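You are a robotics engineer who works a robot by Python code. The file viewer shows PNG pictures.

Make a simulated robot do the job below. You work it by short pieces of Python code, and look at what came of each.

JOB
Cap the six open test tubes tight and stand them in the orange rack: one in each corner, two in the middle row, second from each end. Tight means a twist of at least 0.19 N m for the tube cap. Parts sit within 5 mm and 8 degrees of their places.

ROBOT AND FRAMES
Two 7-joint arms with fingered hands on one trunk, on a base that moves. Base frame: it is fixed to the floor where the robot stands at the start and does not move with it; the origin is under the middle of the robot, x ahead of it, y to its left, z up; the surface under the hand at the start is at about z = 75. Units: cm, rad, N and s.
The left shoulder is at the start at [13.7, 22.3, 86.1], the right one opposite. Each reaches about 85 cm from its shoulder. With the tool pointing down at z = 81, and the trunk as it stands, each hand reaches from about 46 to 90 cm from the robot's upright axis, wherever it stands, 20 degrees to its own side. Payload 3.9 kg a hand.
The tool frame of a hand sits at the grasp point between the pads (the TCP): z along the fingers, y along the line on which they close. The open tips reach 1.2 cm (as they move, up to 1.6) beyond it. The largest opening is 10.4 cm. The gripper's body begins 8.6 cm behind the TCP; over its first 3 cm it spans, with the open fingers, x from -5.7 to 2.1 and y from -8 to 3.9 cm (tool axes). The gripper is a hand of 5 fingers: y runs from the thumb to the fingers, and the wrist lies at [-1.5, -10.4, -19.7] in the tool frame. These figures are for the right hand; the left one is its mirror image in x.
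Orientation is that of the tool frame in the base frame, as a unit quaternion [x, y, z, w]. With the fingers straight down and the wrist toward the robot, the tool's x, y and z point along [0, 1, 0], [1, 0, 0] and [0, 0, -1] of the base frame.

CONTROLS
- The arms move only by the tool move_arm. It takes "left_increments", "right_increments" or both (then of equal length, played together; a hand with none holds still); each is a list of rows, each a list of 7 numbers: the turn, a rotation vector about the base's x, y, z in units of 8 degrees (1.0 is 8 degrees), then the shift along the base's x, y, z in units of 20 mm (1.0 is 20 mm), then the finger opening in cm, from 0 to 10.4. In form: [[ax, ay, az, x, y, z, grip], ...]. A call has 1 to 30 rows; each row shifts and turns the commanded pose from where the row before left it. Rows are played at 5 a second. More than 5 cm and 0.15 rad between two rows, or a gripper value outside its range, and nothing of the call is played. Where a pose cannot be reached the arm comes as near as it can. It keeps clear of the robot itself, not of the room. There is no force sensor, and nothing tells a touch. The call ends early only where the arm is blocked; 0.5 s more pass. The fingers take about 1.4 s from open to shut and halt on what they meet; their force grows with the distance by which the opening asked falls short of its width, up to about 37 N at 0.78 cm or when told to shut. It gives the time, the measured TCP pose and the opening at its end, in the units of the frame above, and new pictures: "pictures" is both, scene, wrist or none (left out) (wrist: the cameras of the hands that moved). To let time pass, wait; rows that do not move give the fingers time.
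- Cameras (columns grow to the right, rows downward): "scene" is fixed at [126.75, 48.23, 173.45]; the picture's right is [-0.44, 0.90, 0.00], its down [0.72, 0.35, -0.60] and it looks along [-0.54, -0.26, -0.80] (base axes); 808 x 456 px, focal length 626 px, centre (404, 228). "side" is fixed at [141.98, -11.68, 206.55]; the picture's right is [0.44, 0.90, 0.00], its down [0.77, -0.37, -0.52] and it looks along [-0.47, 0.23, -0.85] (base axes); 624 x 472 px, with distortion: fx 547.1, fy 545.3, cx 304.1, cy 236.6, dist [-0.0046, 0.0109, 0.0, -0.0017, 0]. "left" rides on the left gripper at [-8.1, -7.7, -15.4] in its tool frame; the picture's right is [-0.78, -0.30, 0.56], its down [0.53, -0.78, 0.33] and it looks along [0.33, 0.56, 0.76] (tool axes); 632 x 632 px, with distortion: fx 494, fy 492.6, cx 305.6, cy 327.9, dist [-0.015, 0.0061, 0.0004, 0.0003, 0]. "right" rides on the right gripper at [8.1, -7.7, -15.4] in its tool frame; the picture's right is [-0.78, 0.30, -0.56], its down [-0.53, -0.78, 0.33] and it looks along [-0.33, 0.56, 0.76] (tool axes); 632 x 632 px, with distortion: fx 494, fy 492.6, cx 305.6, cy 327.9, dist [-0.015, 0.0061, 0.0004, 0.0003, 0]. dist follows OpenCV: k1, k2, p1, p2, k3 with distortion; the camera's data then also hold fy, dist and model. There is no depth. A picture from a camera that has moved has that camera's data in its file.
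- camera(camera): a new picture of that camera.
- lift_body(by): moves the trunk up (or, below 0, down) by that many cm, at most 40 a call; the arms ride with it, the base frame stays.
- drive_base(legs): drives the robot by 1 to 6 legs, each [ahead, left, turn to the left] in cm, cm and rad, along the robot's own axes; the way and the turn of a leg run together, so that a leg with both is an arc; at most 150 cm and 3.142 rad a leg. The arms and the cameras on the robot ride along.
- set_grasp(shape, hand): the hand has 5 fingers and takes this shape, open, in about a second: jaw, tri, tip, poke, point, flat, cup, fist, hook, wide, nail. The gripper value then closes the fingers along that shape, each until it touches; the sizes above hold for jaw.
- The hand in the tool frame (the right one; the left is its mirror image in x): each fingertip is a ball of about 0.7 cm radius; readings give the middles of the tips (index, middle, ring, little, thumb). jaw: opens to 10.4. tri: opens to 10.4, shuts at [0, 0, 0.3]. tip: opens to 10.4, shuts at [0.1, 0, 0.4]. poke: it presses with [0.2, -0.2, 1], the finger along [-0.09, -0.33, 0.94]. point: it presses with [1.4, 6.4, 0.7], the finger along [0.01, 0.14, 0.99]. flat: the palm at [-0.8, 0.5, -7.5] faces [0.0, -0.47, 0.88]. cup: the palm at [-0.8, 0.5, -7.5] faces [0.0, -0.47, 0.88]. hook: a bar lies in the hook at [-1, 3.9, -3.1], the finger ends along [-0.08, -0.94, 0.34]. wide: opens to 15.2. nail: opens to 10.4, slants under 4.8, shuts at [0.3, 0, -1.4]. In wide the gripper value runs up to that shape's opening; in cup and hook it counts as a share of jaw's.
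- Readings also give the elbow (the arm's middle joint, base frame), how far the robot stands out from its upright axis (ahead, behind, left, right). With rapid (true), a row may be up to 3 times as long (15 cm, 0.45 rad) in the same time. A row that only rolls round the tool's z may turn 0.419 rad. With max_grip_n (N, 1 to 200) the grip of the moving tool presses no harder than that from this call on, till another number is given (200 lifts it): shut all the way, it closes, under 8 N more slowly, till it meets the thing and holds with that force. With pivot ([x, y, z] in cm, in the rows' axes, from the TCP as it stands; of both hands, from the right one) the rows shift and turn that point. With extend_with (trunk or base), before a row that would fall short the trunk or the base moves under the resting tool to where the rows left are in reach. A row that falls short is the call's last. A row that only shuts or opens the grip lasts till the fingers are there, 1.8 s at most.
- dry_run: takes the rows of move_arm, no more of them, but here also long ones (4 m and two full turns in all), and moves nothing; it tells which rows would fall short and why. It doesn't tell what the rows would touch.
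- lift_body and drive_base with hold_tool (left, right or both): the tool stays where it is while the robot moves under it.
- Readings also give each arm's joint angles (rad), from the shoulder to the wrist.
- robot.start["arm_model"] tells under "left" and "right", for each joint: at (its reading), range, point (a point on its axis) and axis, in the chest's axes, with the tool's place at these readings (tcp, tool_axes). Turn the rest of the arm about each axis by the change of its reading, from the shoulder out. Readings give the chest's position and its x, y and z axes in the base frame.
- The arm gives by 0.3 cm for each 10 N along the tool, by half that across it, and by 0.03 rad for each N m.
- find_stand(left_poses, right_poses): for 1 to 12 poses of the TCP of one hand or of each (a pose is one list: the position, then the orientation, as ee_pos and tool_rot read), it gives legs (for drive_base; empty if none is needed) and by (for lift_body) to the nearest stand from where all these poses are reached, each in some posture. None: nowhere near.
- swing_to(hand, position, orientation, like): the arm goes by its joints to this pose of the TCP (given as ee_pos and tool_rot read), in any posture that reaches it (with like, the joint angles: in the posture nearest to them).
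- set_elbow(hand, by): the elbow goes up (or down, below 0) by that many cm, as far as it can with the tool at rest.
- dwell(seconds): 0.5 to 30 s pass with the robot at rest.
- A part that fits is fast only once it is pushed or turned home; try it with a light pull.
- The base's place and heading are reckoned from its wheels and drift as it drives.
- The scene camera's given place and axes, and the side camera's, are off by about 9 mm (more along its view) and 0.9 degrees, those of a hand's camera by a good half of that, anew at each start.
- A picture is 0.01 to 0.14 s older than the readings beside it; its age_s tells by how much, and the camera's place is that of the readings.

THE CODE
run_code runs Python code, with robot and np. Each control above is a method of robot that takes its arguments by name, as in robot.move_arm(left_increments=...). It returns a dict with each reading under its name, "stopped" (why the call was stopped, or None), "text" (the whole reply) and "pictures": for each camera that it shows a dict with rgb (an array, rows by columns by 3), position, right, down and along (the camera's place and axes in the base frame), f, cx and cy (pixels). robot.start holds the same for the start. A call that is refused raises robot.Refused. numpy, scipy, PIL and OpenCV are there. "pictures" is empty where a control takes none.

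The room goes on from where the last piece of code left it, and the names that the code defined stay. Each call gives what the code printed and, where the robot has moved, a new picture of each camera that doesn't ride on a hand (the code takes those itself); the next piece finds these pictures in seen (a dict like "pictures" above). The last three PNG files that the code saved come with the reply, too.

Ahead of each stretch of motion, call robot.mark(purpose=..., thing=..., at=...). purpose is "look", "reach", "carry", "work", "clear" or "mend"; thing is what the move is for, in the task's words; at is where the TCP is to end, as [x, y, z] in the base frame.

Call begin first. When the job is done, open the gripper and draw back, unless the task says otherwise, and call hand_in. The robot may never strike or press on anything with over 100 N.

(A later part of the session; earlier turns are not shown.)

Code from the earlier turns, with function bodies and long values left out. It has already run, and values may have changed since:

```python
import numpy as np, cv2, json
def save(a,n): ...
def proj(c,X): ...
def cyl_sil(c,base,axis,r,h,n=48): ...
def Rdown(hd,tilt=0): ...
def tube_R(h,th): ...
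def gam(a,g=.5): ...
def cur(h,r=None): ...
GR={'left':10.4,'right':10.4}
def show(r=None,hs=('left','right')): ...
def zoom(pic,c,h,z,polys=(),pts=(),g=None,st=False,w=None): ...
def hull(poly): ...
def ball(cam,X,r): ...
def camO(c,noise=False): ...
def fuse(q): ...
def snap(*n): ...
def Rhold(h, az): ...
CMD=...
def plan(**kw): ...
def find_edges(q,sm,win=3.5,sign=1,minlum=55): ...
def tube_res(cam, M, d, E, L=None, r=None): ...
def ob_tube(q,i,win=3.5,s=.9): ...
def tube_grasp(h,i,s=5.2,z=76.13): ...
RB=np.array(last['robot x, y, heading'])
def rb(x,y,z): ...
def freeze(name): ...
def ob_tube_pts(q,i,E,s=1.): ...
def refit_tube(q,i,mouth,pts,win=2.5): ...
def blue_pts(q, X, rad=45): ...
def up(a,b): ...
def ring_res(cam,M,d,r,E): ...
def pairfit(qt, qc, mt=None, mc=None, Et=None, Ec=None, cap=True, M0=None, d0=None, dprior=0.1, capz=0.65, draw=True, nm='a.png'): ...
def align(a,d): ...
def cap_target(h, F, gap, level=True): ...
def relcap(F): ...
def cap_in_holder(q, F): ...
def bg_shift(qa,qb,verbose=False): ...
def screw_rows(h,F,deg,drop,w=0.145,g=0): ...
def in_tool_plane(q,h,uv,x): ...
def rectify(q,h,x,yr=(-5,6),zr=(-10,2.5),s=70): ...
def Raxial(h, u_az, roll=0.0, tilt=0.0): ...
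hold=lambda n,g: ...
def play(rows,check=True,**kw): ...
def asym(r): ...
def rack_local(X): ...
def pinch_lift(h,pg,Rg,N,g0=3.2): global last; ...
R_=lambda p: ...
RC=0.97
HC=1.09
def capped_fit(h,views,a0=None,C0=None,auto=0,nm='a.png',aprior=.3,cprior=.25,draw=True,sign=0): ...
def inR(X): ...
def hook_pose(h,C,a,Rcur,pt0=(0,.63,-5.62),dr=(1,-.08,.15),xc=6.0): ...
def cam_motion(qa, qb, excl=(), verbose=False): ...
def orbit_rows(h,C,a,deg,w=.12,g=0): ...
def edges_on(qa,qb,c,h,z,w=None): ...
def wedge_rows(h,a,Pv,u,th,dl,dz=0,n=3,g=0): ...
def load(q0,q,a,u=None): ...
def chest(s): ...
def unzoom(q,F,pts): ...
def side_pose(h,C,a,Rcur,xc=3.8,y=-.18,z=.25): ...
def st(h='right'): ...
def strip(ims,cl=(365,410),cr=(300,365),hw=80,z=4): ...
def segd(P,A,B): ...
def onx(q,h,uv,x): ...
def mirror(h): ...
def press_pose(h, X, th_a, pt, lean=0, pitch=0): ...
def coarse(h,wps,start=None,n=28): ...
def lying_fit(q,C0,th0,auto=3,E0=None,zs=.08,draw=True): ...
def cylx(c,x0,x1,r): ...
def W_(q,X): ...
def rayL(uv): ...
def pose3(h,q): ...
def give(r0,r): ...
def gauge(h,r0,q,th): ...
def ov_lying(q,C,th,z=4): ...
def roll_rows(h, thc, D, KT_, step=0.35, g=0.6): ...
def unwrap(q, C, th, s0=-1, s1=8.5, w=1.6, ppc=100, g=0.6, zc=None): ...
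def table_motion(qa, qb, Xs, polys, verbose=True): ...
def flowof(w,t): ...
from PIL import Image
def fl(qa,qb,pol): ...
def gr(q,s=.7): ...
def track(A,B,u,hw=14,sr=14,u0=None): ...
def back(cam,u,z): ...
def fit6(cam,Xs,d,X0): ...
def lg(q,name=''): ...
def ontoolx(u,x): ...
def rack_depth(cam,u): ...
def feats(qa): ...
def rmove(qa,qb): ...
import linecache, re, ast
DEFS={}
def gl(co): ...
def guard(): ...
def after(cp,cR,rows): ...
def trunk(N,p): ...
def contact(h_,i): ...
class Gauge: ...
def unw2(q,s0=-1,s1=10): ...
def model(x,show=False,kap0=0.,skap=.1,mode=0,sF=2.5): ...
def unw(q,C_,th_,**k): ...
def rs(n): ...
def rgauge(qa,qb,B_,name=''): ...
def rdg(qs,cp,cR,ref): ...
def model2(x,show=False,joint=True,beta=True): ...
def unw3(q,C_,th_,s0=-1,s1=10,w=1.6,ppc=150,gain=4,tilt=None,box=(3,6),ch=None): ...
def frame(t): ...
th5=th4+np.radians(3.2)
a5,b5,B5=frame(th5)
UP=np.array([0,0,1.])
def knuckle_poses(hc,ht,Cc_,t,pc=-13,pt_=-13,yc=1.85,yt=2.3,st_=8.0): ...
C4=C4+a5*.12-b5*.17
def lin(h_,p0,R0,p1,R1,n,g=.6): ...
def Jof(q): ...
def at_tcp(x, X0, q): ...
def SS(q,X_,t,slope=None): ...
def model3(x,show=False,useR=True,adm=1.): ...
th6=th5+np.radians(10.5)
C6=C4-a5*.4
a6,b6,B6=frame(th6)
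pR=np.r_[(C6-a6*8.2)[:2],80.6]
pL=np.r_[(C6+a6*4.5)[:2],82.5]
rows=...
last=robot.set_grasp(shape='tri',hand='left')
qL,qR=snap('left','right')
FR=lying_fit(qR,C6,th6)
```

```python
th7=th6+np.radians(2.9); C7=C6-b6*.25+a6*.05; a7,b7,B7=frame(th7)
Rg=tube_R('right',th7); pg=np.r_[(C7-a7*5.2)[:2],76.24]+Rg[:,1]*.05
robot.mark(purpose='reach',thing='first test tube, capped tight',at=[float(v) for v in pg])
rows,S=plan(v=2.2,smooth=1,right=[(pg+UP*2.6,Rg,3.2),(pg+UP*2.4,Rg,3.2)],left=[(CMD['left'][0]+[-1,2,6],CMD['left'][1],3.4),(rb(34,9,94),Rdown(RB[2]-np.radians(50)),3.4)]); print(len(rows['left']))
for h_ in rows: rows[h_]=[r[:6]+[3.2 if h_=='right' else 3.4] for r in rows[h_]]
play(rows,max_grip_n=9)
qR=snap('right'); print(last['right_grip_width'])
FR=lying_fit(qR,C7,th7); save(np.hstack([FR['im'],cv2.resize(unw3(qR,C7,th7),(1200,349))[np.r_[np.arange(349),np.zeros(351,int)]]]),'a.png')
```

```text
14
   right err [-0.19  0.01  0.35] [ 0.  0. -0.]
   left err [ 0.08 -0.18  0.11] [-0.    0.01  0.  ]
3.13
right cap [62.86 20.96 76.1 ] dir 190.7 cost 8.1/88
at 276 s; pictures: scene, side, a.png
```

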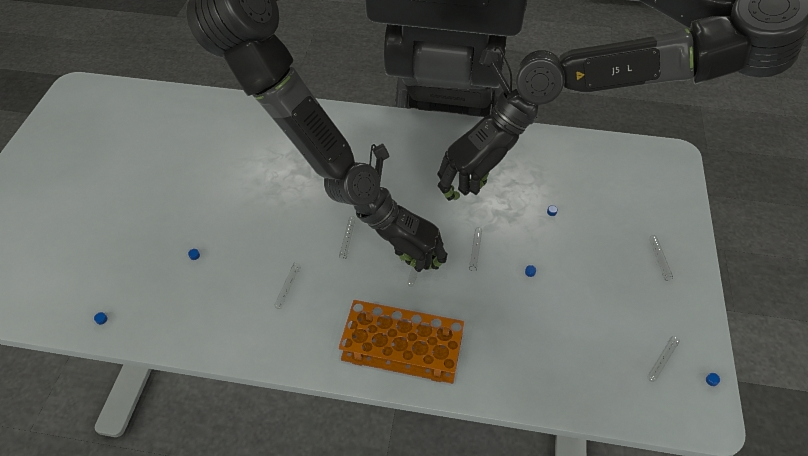

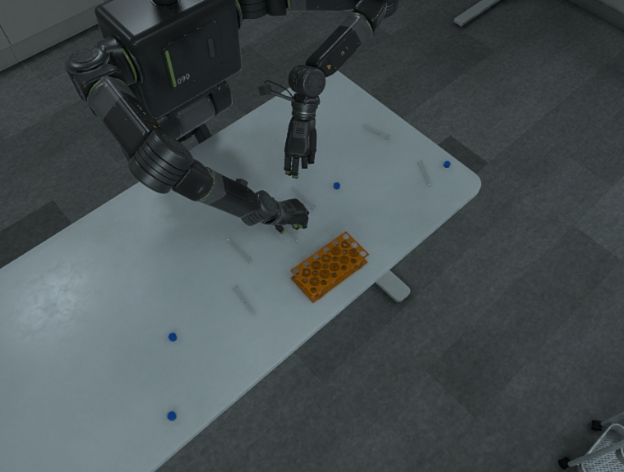

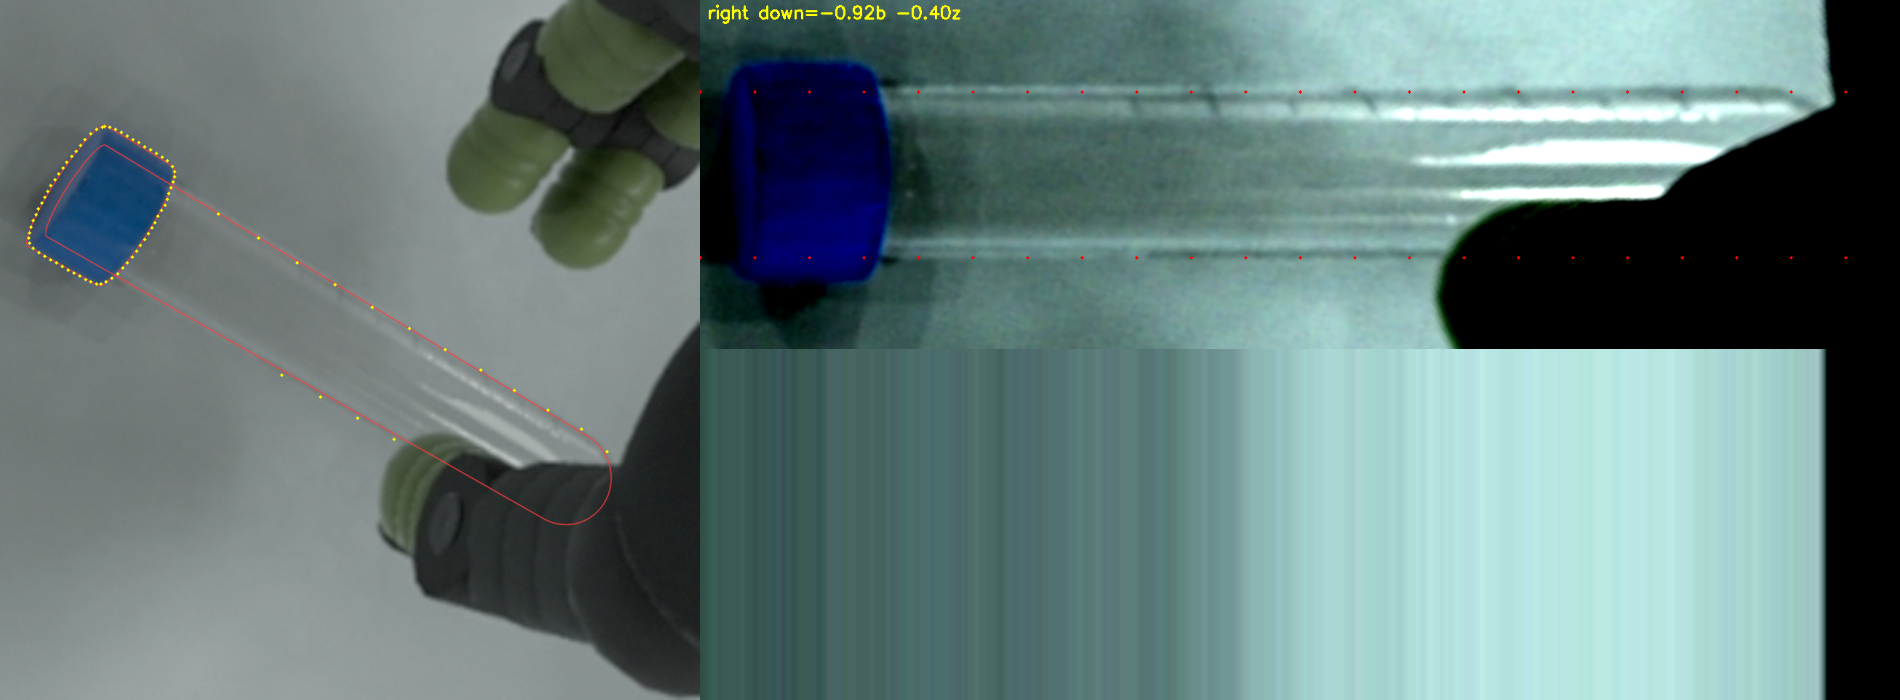

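```python
CMD['right']=qR['tool']
Rg=tube_R('right',FR['th']); pg=np.r_[(FR['C']-FR['a']*5.2)[:2],76.29]+Rg[:,1]*.05
qa,qb=pinch_lift('right',pg,Rg,8)
print(last['right_grip_width'])
Wp=rb(36,2,86.5); Rh=Rhold('right',RB[2]+np.radians(45))
if last['right_grip_width']>.7:
    p,Rm=CMD['right']
    robot.mark(purpose='carry',thing='first test tube, upright to hand it over',at=[float(v) for v in Wp])
    rows,S=plan(right=[(p+[-1.5,-.5,4.0],Rm,0),(Wp,Rh,0)],left=[(rb(36.2,2.6,95.8),Rdown(RB[2]-np.radians(45)),3.3)],smooth=2); print(len(rows['left']))
    play(rows); qL,qR=snap('left','right'); print(last['right_grip_width'])
    G=capped_fit('right',[(qR,None),(qL,None)],a0=[-1,0,0],C0=[5.2,0,.35],cprior=.4,aprior=.08,auto=2)
```

```text
right err [-0.14 -0.    0.02] [-0. -0. -0.]
   right err [-0.16 -0.03  0.03] [-0. -0. -0.]
   right err [ 0.05  0.06 -0.15] [-0. -0. -0.]
t 280.6 stopped None chest [27.12, 9.89, 121.17]
right [68.01 22.03 78.64] x [-0.98 -0.18 -0.  ] z [ 0. -0. -1.] hd 100.4 w 1.04 
   q [1.707, 0.14, -2.559, 1.599, -2.698, -0.108, -1.998] elb [69.15, -5.43, 123.27] 
   tips [[0.78, 1.32, 0.47], [-0.91, 1.26, 0.42], [-2.49, -0.39, -6.59], [-3.65, -0.57, -7.0], [0.01, -1.31, 0.23]]
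1.04
19
   right err [-0.19 -0.02  0.21] [-0. -0.  0.]
   left err [-0.01 -0.12 -0.06] [ 0. -0.  0.]
1.17
cap in hand [ 5.09  0.09 -0.02] axis in hand [-1.   -0.02  0.07] sd [0.02 0.05 0.1  0.   0.01] 
  C [63.77 21.33 91.78] a [ 0.02 -0.06  1.  ] (3.8 deg off vertical) bottom [63.54 21.92 82.4 ] off [-0.06 -0.05 -0.08  0.23 -0.14] cost 8.4/169
at 286 s; pictures: scene, side, a.png
```

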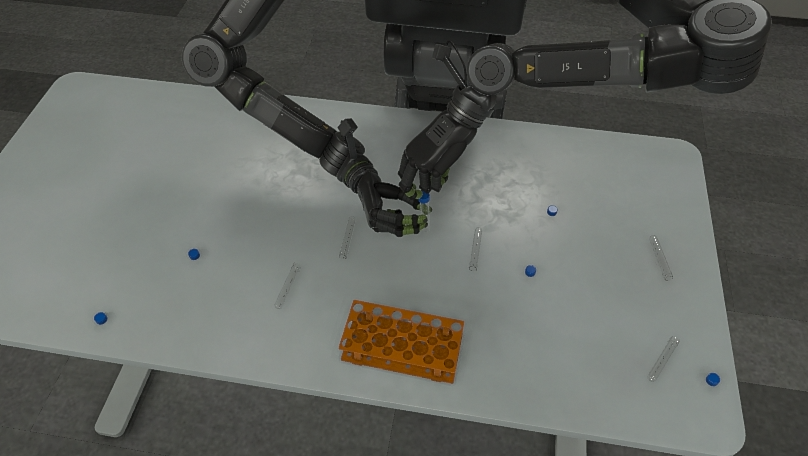

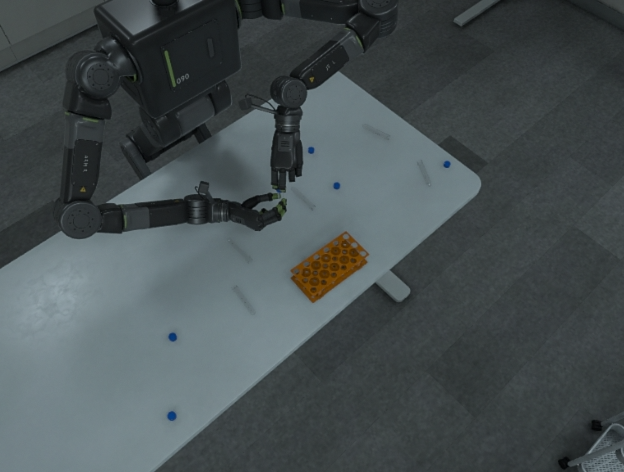

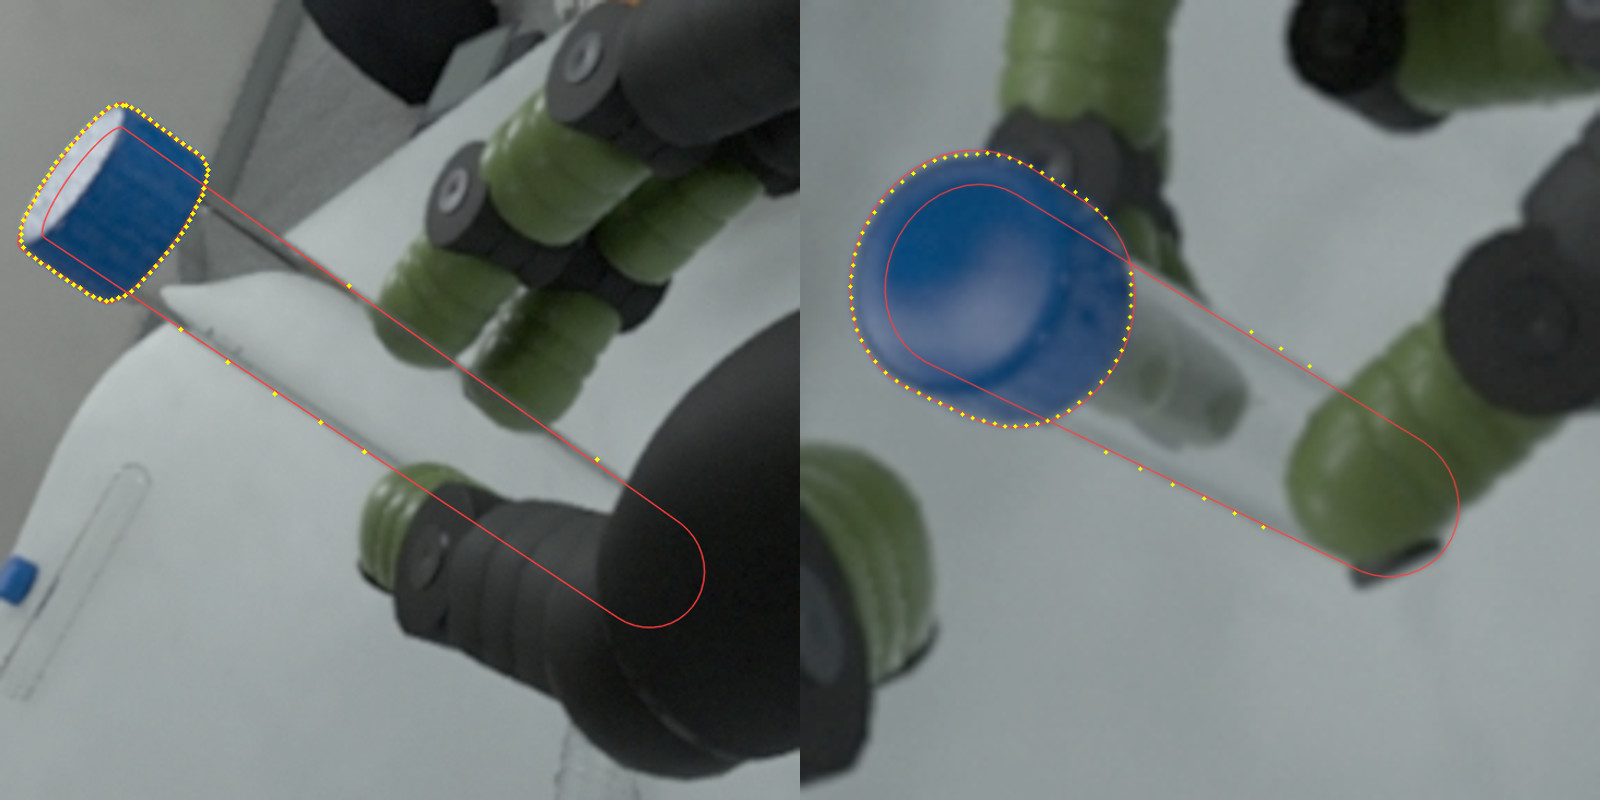

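```python
import linecache
print(guard() if 'guard' in globals() else None)
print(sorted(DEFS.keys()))
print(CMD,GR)
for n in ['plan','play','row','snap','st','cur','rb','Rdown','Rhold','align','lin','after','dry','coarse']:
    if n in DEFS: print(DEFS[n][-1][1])
```

```text
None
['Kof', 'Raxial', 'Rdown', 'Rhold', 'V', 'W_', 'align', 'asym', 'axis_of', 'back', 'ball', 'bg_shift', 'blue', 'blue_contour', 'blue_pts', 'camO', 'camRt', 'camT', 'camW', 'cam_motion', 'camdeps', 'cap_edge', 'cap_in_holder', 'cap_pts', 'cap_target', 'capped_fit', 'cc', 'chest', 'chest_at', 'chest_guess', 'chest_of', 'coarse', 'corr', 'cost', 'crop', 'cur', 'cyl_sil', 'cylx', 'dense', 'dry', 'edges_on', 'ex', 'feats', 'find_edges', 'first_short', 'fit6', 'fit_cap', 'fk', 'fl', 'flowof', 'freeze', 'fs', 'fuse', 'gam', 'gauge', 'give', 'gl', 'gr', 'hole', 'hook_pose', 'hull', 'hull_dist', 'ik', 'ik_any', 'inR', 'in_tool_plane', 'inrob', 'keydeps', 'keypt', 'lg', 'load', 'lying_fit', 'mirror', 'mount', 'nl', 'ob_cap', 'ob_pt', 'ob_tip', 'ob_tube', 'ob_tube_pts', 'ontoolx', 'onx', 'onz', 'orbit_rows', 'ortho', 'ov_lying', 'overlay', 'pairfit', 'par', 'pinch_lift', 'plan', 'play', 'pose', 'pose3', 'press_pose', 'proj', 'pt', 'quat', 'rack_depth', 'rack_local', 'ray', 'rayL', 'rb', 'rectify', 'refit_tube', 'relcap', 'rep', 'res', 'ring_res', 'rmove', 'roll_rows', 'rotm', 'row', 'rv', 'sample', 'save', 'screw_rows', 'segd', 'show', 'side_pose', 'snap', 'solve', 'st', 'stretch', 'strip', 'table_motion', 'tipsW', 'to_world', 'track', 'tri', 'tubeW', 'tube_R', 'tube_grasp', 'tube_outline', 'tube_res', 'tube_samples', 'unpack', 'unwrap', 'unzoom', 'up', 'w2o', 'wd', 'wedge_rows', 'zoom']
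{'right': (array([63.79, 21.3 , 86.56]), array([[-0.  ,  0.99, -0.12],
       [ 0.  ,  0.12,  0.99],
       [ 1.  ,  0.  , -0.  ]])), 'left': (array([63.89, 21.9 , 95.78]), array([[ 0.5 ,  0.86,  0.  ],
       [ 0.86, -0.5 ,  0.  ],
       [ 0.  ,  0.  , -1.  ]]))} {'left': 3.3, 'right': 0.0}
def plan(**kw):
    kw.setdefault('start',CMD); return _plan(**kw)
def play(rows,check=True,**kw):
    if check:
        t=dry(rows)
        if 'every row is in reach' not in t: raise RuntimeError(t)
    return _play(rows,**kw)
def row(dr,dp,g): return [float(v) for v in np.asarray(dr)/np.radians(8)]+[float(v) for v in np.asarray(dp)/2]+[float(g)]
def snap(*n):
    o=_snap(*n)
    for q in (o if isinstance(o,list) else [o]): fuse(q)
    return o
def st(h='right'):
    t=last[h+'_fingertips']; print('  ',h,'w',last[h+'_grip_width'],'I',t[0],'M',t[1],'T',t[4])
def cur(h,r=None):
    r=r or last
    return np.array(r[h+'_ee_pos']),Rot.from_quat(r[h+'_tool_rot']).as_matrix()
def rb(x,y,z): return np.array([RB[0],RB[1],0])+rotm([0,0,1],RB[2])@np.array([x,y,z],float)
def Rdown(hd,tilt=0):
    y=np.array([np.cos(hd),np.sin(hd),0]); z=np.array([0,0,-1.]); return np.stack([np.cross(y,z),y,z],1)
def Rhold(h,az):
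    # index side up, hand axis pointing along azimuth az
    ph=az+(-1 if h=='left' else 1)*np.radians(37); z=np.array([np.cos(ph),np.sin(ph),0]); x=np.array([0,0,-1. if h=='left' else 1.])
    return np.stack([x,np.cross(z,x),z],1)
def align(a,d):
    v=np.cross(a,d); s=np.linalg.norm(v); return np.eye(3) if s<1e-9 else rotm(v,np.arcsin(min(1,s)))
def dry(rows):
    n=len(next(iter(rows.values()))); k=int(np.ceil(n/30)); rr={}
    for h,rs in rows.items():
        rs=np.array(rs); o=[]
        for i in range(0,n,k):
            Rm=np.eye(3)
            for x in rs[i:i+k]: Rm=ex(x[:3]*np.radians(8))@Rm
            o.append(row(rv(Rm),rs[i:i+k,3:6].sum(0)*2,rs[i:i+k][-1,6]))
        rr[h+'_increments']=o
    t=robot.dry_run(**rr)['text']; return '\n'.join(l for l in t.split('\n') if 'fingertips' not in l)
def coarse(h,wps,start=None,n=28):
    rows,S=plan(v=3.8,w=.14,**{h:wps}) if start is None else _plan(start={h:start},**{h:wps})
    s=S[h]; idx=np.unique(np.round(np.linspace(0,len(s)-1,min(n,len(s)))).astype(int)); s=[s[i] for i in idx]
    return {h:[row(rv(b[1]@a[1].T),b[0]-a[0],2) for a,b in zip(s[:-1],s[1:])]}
at 286 s; pictures: none, as the robot has not moved
```

```python
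import inspect
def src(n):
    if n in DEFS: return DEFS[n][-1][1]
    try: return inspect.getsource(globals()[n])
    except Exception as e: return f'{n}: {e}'
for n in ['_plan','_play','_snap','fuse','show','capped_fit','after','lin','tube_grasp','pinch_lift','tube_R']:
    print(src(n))
```

```text
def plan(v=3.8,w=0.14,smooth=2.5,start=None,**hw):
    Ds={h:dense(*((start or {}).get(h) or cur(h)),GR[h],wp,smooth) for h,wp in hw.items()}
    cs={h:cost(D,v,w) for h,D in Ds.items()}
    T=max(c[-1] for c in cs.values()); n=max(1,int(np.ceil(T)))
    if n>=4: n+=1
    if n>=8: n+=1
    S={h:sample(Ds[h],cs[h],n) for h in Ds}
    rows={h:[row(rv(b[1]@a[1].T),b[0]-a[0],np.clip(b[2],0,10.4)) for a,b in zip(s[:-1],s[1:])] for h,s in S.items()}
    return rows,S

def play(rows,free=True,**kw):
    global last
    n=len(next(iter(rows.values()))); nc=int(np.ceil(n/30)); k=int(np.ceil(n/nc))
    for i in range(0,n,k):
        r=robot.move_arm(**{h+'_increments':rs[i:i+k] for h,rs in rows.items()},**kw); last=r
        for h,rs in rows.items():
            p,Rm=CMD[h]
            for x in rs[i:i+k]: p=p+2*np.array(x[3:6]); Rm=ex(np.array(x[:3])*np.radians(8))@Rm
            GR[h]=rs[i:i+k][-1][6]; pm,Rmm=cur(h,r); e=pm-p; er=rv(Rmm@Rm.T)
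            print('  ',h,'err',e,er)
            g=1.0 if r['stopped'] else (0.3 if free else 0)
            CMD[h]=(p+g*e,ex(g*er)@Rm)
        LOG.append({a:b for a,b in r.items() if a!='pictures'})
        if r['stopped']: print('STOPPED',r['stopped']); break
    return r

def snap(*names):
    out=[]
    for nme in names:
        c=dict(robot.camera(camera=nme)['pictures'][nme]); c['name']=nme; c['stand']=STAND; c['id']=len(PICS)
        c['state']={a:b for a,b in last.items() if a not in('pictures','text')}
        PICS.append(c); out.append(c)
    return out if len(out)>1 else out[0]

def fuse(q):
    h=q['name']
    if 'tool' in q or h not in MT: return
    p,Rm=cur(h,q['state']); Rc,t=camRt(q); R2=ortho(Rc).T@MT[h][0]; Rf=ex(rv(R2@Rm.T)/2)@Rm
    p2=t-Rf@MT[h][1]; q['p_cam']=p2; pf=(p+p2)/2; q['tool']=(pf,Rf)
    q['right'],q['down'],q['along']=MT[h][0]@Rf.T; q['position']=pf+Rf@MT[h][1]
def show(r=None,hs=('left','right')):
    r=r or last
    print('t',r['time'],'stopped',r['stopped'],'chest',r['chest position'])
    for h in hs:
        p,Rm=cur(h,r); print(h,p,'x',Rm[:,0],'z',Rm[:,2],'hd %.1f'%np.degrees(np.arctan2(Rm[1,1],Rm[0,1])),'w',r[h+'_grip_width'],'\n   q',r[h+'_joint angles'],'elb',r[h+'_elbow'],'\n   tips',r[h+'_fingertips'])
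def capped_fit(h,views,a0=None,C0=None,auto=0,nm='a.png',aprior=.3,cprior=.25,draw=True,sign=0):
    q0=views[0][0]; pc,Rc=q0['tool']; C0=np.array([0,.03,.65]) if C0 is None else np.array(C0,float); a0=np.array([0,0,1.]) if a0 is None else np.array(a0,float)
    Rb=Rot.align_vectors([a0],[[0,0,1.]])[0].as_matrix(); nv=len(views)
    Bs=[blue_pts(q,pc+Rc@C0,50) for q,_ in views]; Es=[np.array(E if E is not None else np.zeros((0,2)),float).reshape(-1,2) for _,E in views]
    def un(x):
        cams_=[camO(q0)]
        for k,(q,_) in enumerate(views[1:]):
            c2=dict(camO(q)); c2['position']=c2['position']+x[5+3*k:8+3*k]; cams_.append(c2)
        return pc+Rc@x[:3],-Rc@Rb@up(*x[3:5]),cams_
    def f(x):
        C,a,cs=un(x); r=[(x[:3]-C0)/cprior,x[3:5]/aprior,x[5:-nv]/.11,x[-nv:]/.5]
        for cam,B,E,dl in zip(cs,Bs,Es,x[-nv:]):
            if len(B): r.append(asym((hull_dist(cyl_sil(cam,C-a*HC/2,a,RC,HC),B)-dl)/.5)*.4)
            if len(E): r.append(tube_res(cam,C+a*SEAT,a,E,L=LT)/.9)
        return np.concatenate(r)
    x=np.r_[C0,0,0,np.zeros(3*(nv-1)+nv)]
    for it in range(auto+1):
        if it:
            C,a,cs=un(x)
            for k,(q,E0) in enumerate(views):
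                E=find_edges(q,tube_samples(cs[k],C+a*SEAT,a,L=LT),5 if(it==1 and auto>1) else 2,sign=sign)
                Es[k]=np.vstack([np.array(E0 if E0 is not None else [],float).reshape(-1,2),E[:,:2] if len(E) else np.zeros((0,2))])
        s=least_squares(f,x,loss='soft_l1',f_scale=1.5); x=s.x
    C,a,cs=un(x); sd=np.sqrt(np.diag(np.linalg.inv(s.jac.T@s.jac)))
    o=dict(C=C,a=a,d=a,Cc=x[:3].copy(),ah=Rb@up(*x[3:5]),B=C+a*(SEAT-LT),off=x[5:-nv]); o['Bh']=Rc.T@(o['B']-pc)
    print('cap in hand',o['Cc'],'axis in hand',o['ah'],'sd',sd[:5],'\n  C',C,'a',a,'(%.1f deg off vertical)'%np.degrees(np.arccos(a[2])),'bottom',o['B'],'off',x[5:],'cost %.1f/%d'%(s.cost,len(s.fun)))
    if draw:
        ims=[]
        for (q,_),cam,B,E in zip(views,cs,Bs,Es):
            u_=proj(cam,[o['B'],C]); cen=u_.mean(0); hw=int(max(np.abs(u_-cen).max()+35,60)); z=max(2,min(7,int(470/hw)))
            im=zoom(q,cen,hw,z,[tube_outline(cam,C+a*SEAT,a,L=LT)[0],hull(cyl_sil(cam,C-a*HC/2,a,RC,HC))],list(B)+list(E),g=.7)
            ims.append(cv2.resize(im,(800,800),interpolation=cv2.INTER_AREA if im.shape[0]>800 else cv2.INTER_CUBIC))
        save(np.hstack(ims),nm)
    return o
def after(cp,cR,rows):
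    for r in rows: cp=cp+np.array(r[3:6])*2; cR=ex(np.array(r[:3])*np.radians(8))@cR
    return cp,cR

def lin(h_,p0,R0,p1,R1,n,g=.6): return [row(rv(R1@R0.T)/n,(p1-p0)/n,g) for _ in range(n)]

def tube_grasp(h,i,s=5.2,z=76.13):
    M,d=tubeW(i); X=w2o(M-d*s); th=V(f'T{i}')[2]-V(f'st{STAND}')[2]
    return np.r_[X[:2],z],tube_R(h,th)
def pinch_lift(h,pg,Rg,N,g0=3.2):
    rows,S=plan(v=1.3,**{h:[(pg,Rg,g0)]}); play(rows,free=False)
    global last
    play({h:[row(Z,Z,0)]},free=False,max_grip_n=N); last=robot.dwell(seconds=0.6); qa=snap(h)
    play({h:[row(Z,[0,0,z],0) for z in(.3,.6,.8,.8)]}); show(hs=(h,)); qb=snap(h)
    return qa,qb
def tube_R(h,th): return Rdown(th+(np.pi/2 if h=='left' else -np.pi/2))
at 286 s; pictures: none, as the robot has not moved
```

```python
qs,qd,qL2,qR2=snap('scene','side','left','right')
save(np.hstack([cv2.resize(qs['rgb'],(1131,638),interpolation=cv2.INTER_CUBIC),cv2.resize(qd['rgb'],(843,638),interpolation=cv2.INTER_CUBIC)]),'a.png')
save(np.hstack([gam(qL2['rgb'],.8),gam(qR2['rgb'],.8)]),'b.png')
show()
print(G)
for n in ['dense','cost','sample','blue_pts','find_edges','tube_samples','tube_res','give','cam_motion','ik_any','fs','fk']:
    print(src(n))
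```

```text
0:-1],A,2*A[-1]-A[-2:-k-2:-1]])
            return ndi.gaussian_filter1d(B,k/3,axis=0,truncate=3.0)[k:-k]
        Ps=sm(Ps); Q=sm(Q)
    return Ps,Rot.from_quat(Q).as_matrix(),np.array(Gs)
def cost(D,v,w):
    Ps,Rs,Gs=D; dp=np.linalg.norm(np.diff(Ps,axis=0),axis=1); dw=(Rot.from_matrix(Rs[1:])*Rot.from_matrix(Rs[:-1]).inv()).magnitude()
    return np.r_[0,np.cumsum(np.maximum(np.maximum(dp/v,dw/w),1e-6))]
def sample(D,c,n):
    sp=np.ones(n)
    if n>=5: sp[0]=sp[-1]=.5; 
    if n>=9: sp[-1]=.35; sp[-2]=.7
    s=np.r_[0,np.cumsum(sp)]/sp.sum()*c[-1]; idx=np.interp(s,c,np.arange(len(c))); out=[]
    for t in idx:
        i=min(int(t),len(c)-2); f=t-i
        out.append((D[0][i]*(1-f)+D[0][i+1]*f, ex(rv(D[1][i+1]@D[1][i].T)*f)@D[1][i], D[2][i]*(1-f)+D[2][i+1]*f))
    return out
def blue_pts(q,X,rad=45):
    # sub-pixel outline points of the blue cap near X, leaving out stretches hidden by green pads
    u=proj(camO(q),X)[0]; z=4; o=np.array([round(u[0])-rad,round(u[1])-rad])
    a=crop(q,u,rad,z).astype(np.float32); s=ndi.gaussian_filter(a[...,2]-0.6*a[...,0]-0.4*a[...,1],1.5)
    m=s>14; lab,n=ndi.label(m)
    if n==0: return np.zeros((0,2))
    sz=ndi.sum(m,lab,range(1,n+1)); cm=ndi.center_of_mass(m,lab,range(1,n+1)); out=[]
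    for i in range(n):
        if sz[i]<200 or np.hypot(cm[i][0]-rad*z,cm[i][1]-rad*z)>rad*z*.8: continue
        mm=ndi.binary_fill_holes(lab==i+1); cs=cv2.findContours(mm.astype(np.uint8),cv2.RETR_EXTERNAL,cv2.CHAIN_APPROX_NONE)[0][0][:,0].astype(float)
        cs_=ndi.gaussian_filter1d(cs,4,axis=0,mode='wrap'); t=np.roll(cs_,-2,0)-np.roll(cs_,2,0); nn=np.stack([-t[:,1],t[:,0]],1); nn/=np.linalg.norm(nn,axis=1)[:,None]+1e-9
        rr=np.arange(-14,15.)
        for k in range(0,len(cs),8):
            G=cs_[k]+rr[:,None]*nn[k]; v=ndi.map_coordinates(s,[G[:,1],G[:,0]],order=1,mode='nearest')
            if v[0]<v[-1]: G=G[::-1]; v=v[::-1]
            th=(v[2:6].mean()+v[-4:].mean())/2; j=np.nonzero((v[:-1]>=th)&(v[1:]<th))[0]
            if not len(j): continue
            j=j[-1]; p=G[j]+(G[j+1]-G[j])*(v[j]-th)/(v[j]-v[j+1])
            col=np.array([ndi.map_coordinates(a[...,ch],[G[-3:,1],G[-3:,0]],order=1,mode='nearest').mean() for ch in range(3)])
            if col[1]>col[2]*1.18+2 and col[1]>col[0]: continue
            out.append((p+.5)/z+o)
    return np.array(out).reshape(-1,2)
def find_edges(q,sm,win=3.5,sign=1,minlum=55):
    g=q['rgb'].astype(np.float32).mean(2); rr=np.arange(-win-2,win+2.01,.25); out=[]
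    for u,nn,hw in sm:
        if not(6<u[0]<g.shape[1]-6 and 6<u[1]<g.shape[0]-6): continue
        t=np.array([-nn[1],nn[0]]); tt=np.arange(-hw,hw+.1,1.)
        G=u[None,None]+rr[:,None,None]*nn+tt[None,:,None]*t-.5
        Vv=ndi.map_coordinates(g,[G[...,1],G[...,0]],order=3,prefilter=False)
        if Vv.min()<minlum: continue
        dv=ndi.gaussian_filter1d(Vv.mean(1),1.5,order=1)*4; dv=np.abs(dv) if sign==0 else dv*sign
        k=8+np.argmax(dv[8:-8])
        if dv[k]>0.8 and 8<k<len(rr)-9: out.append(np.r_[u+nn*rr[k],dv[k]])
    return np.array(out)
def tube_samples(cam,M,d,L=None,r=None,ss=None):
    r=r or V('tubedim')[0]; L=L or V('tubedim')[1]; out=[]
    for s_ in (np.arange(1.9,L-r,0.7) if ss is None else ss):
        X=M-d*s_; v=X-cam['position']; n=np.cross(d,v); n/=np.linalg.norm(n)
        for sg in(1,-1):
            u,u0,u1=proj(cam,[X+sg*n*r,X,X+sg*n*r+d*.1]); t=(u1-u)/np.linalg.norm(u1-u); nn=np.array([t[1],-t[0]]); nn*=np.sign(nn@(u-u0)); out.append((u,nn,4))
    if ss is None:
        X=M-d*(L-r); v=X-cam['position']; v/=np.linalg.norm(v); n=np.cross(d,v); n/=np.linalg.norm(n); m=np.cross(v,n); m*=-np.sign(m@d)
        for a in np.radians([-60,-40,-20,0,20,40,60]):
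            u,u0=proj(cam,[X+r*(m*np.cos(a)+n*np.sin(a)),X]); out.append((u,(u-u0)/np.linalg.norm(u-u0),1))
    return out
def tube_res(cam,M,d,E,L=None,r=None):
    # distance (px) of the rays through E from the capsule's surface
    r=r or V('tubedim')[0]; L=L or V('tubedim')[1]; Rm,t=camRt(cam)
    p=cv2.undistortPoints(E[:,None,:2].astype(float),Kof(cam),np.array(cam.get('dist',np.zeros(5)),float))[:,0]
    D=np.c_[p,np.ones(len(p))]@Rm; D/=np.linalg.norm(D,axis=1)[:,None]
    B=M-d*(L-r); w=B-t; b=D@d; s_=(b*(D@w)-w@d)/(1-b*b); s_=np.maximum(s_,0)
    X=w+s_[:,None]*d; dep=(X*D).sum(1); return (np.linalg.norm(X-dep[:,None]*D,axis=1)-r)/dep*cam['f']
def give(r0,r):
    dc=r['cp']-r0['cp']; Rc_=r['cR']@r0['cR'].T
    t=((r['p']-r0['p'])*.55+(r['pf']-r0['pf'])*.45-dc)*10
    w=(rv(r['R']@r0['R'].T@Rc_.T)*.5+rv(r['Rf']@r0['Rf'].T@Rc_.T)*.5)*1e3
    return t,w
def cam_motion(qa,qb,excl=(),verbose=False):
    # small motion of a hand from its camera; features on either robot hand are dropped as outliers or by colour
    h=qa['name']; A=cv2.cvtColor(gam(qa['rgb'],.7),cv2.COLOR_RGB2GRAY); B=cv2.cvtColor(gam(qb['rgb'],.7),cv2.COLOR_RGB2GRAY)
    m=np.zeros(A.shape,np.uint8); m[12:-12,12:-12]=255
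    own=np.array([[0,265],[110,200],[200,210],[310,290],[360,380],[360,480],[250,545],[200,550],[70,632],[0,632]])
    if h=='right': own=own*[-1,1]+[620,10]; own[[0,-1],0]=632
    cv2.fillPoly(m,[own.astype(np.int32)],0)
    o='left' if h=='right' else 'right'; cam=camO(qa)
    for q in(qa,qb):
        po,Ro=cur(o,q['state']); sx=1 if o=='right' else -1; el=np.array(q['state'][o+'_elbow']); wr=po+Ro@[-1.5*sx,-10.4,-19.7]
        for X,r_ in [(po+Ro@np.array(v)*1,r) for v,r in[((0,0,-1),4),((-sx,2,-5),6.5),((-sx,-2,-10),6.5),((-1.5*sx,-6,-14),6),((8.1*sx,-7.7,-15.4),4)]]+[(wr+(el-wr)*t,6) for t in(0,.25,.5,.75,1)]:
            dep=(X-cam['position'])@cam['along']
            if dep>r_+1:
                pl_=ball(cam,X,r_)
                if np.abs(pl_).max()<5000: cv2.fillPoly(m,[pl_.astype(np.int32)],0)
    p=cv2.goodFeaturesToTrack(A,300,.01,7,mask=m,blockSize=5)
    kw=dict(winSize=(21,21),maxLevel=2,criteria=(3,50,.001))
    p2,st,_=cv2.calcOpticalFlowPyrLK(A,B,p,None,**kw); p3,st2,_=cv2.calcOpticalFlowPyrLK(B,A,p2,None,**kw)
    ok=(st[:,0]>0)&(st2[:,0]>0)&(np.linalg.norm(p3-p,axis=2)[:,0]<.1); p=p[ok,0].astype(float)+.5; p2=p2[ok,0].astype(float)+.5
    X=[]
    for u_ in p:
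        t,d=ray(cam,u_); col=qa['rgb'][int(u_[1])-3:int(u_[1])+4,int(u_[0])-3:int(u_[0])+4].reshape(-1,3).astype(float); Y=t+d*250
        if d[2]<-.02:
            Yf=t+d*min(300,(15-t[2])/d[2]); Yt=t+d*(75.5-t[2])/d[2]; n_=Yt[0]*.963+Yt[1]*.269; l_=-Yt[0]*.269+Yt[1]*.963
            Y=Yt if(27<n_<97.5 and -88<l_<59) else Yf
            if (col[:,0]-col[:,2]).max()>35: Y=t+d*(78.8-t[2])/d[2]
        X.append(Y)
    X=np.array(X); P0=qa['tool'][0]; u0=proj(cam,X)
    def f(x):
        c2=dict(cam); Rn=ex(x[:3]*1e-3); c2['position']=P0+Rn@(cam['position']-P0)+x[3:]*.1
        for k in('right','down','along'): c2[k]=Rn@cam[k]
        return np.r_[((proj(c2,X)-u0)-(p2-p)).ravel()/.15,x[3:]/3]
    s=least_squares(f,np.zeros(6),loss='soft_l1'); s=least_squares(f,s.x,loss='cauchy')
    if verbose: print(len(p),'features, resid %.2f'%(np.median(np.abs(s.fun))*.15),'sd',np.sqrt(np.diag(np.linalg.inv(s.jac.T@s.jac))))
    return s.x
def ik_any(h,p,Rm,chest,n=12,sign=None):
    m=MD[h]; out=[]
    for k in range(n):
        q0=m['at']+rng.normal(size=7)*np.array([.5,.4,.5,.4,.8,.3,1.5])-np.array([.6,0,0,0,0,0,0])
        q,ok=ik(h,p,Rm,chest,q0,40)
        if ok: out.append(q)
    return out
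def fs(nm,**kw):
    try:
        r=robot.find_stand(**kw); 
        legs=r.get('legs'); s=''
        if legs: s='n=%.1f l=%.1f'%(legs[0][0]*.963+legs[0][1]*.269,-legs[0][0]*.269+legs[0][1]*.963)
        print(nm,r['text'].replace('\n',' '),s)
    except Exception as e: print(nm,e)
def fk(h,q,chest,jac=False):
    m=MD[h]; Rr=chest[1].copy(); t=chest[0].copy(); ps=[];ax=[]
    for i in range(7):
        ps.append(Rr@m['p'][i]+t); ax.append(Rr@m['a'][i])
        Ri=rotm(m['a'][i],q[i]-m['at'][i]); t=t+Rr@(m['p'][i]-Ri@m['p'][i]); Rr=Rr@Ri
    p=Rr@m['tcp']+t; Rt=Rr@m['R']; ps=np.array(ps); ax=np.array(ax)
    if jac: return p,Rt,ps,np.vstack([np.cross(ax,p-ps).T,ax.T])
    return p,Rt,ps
at 286 s; pictures: a.png, b.png
```

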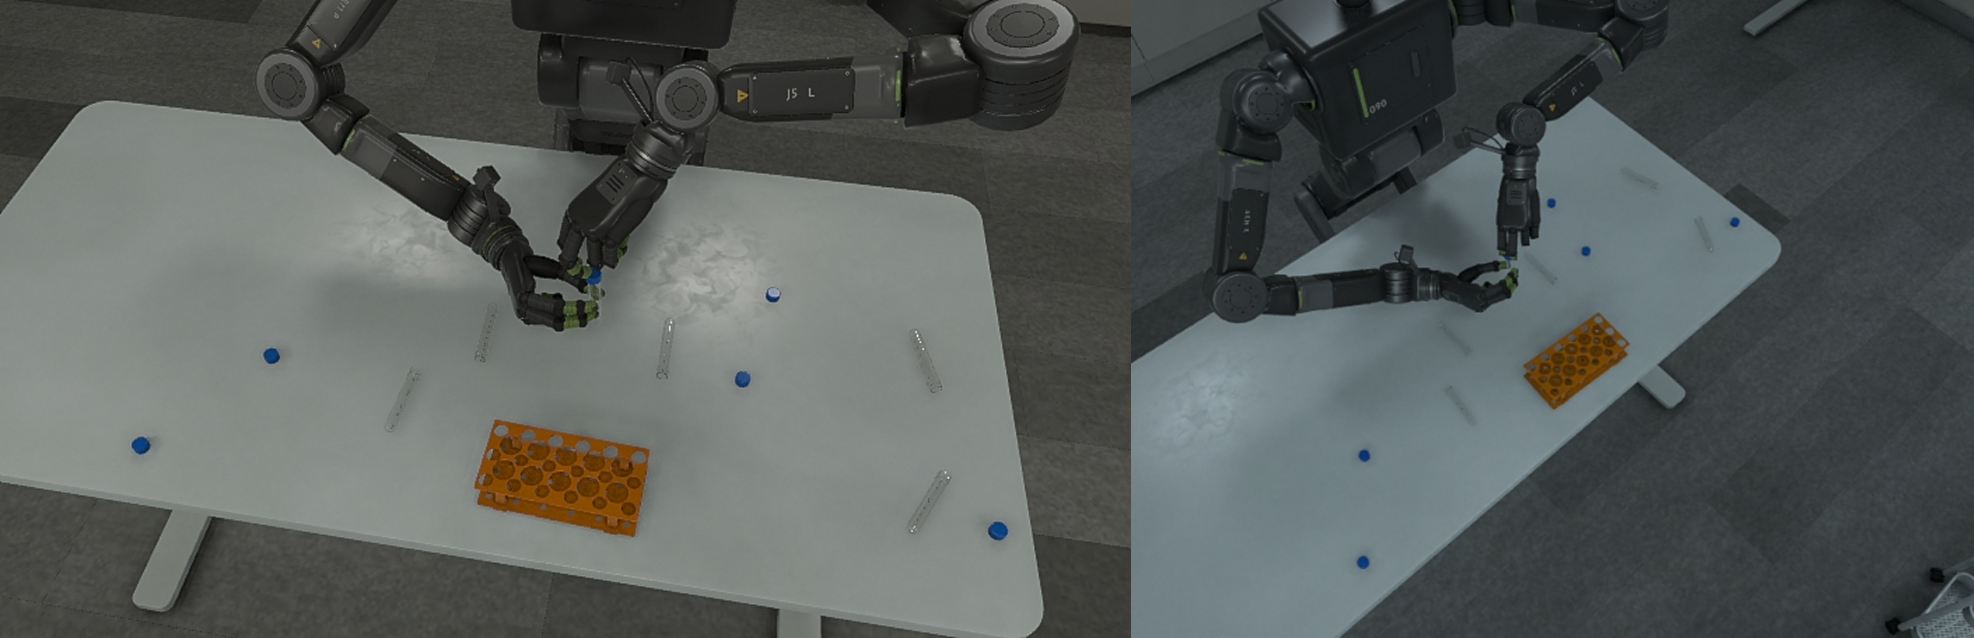

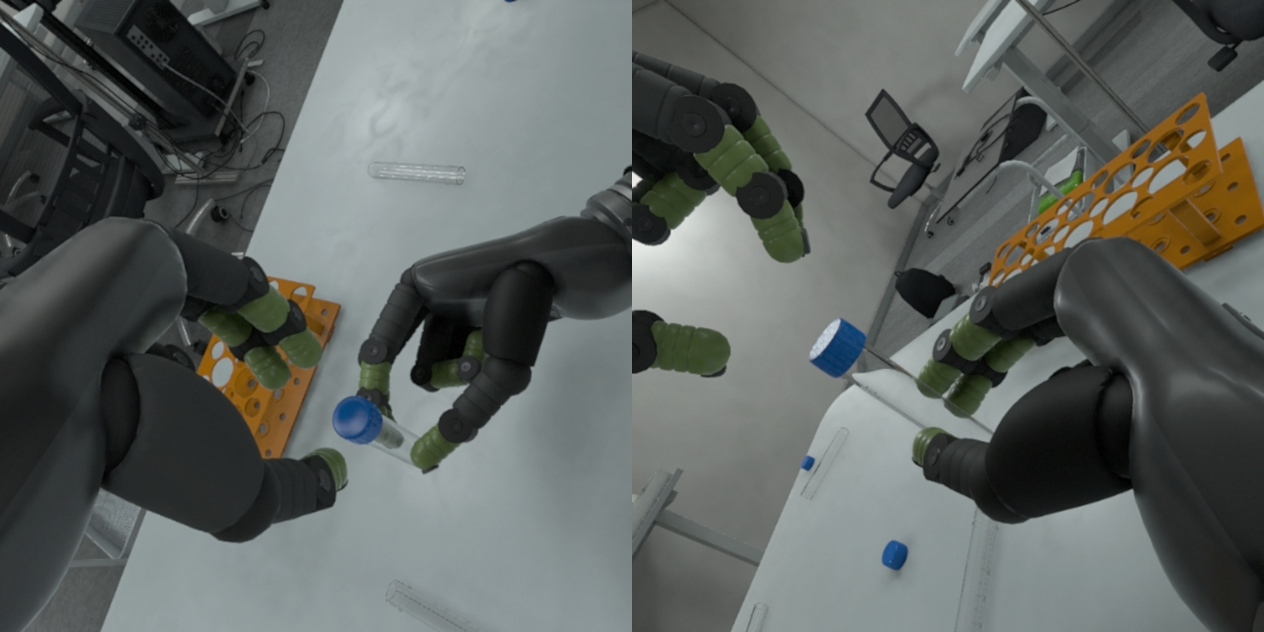

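```python
pl,Rl=CMD['left']; R2=align(-Rl[:,2],G['a'])@Rl
tp=pl+(G['C']-R2@np.array([0,.08,.42])-(qL['tool'][0]+G['off']))
print(tp,R2[:,2],G['off'])
robot.mark(purpose='reach',thing='cap of the capped test tube',at=[float(v) for v in tp])
rows,S=plan(v=1.3,left=[(tp+G['a']*2.2,R2,3.2),(tp,R2,3.2)])
play(rows,free=False)
qL,qR=snap('left','right')
G2=capped_fit('right',[(qR,None),(qL,None)],a0=[-1,0,0],C0=G['Cc'],cprior=.15,aprior=.05,auto=1)
pl_,Rl_=qL['tool']; print('cap in left hand',Rl_.T@(G2['C']-pl_-G2['off']),Rl_.T@G2['a']); st('left')
```

```text
[63.77 21.43 92.35] [-0.02  0.06 -1.  ] [-0.06 -0.05 -0.08]
   left err [ 0.11 -0.1   0.09] [-0.  0. -0.]
cap in hand [ 5.08  0.19 -0.05] axis in hand [-1.   -0.05  0.06] sd [0.02 0.04 0.08 0.01 0.  ] 
  C [63.98 21.35 91.63] a [ 0.06 -0.05  1.  ] (4.1 deg off vertical) bottom [63.45 21.78 82.26] off [-0.16 -0.03 -0.02 -0.08 -0.01] cost 19.7/176
cap in left hand [0.08 0.31 0.8 ] [ 0.03  0.02 -1.  ]
   left w 3.26 I [-0.88, 2.28, 0.45] M [0.84, 2.33, 0.44] T [0.07, -2.35, 0.27]
at 288 s; pictures: scene, side, a.png
```

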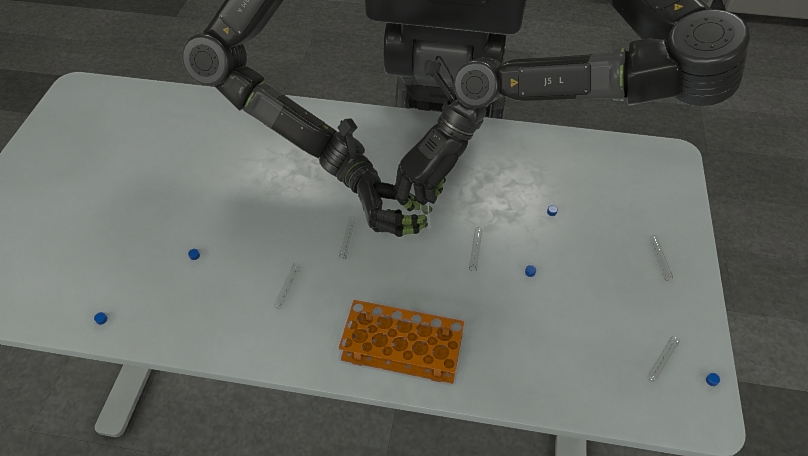

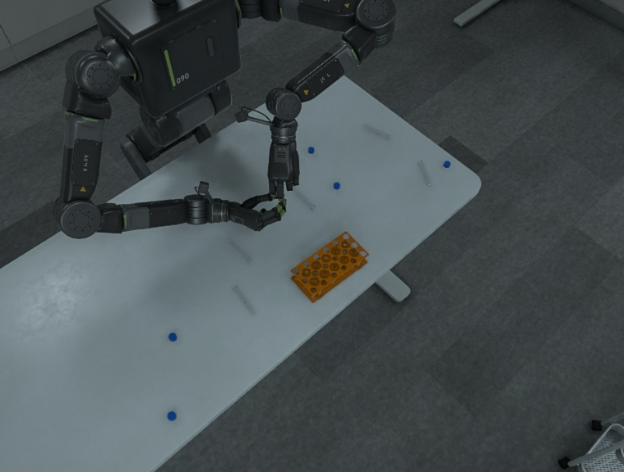

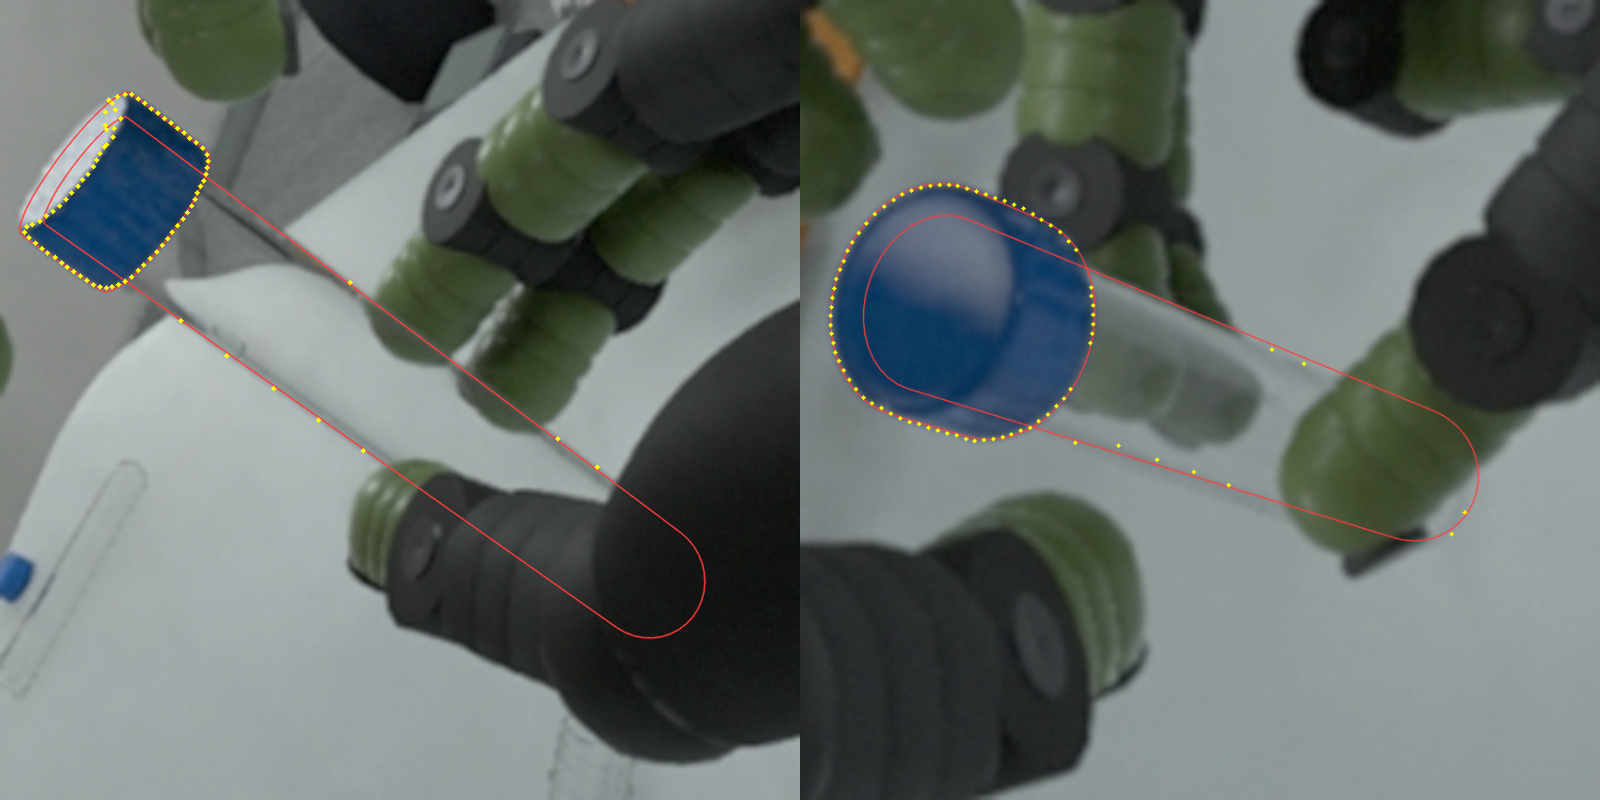

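```python
GL=capped_fit('left',[(qL,None),(qR,None)],a0=[0,0,1],C0=[0,.1,.55],cprior=.5,aprior=.08,auto=1,draw=False)
cam=camO(qR); pl_,Rl_=qL['tool']
T=pl_+np.array(last['left_fingertips'])@Rl_.T
polys=[ball(cam,X,.7) for X in T[[0,1,4]]]+[hull(cyl_sil(cam,G2['C']-G2['a']*HC/2,G2['a'],RC,HC))]
u=proj(cam,G2['C'])[0]
save(zoom(qR,u,110,5,polys,g=.7),'a.png')
print(qL['tool'][0],cur('left')[0],qL['p_cam'],CMD['left'][0]); print(qR['tool'][0],cur('right')[0],qR['p_cam'],CMD['right'][0])
```

```text
cap in hand [0.06 0.29 0.77] axis in hand [-0.02 -0.02  1.  ] sd [0.05 0.05 0.09 0.01 0.  ] 
  C [64.12 21.37 91.68] a [ 0.06 -0.05  1.  ] (4.2 deg off vertical) bottom [63.6  21.82 82.31] off [ 0.15  0.03  0.05 -0.05 -0.1 ] cost 17.8/175
[63.86 21.41 92.47] [63.88 21.33 92.44] [63.83 21.49 92.5 ] [63.77 21.43 92.35]
[63.81 21.35 86.55] [63.81 21.35 86.51] [63.81 21.36 86.58] [63.79 21.3  86.56]
at 288 s; pictures: a.png
```

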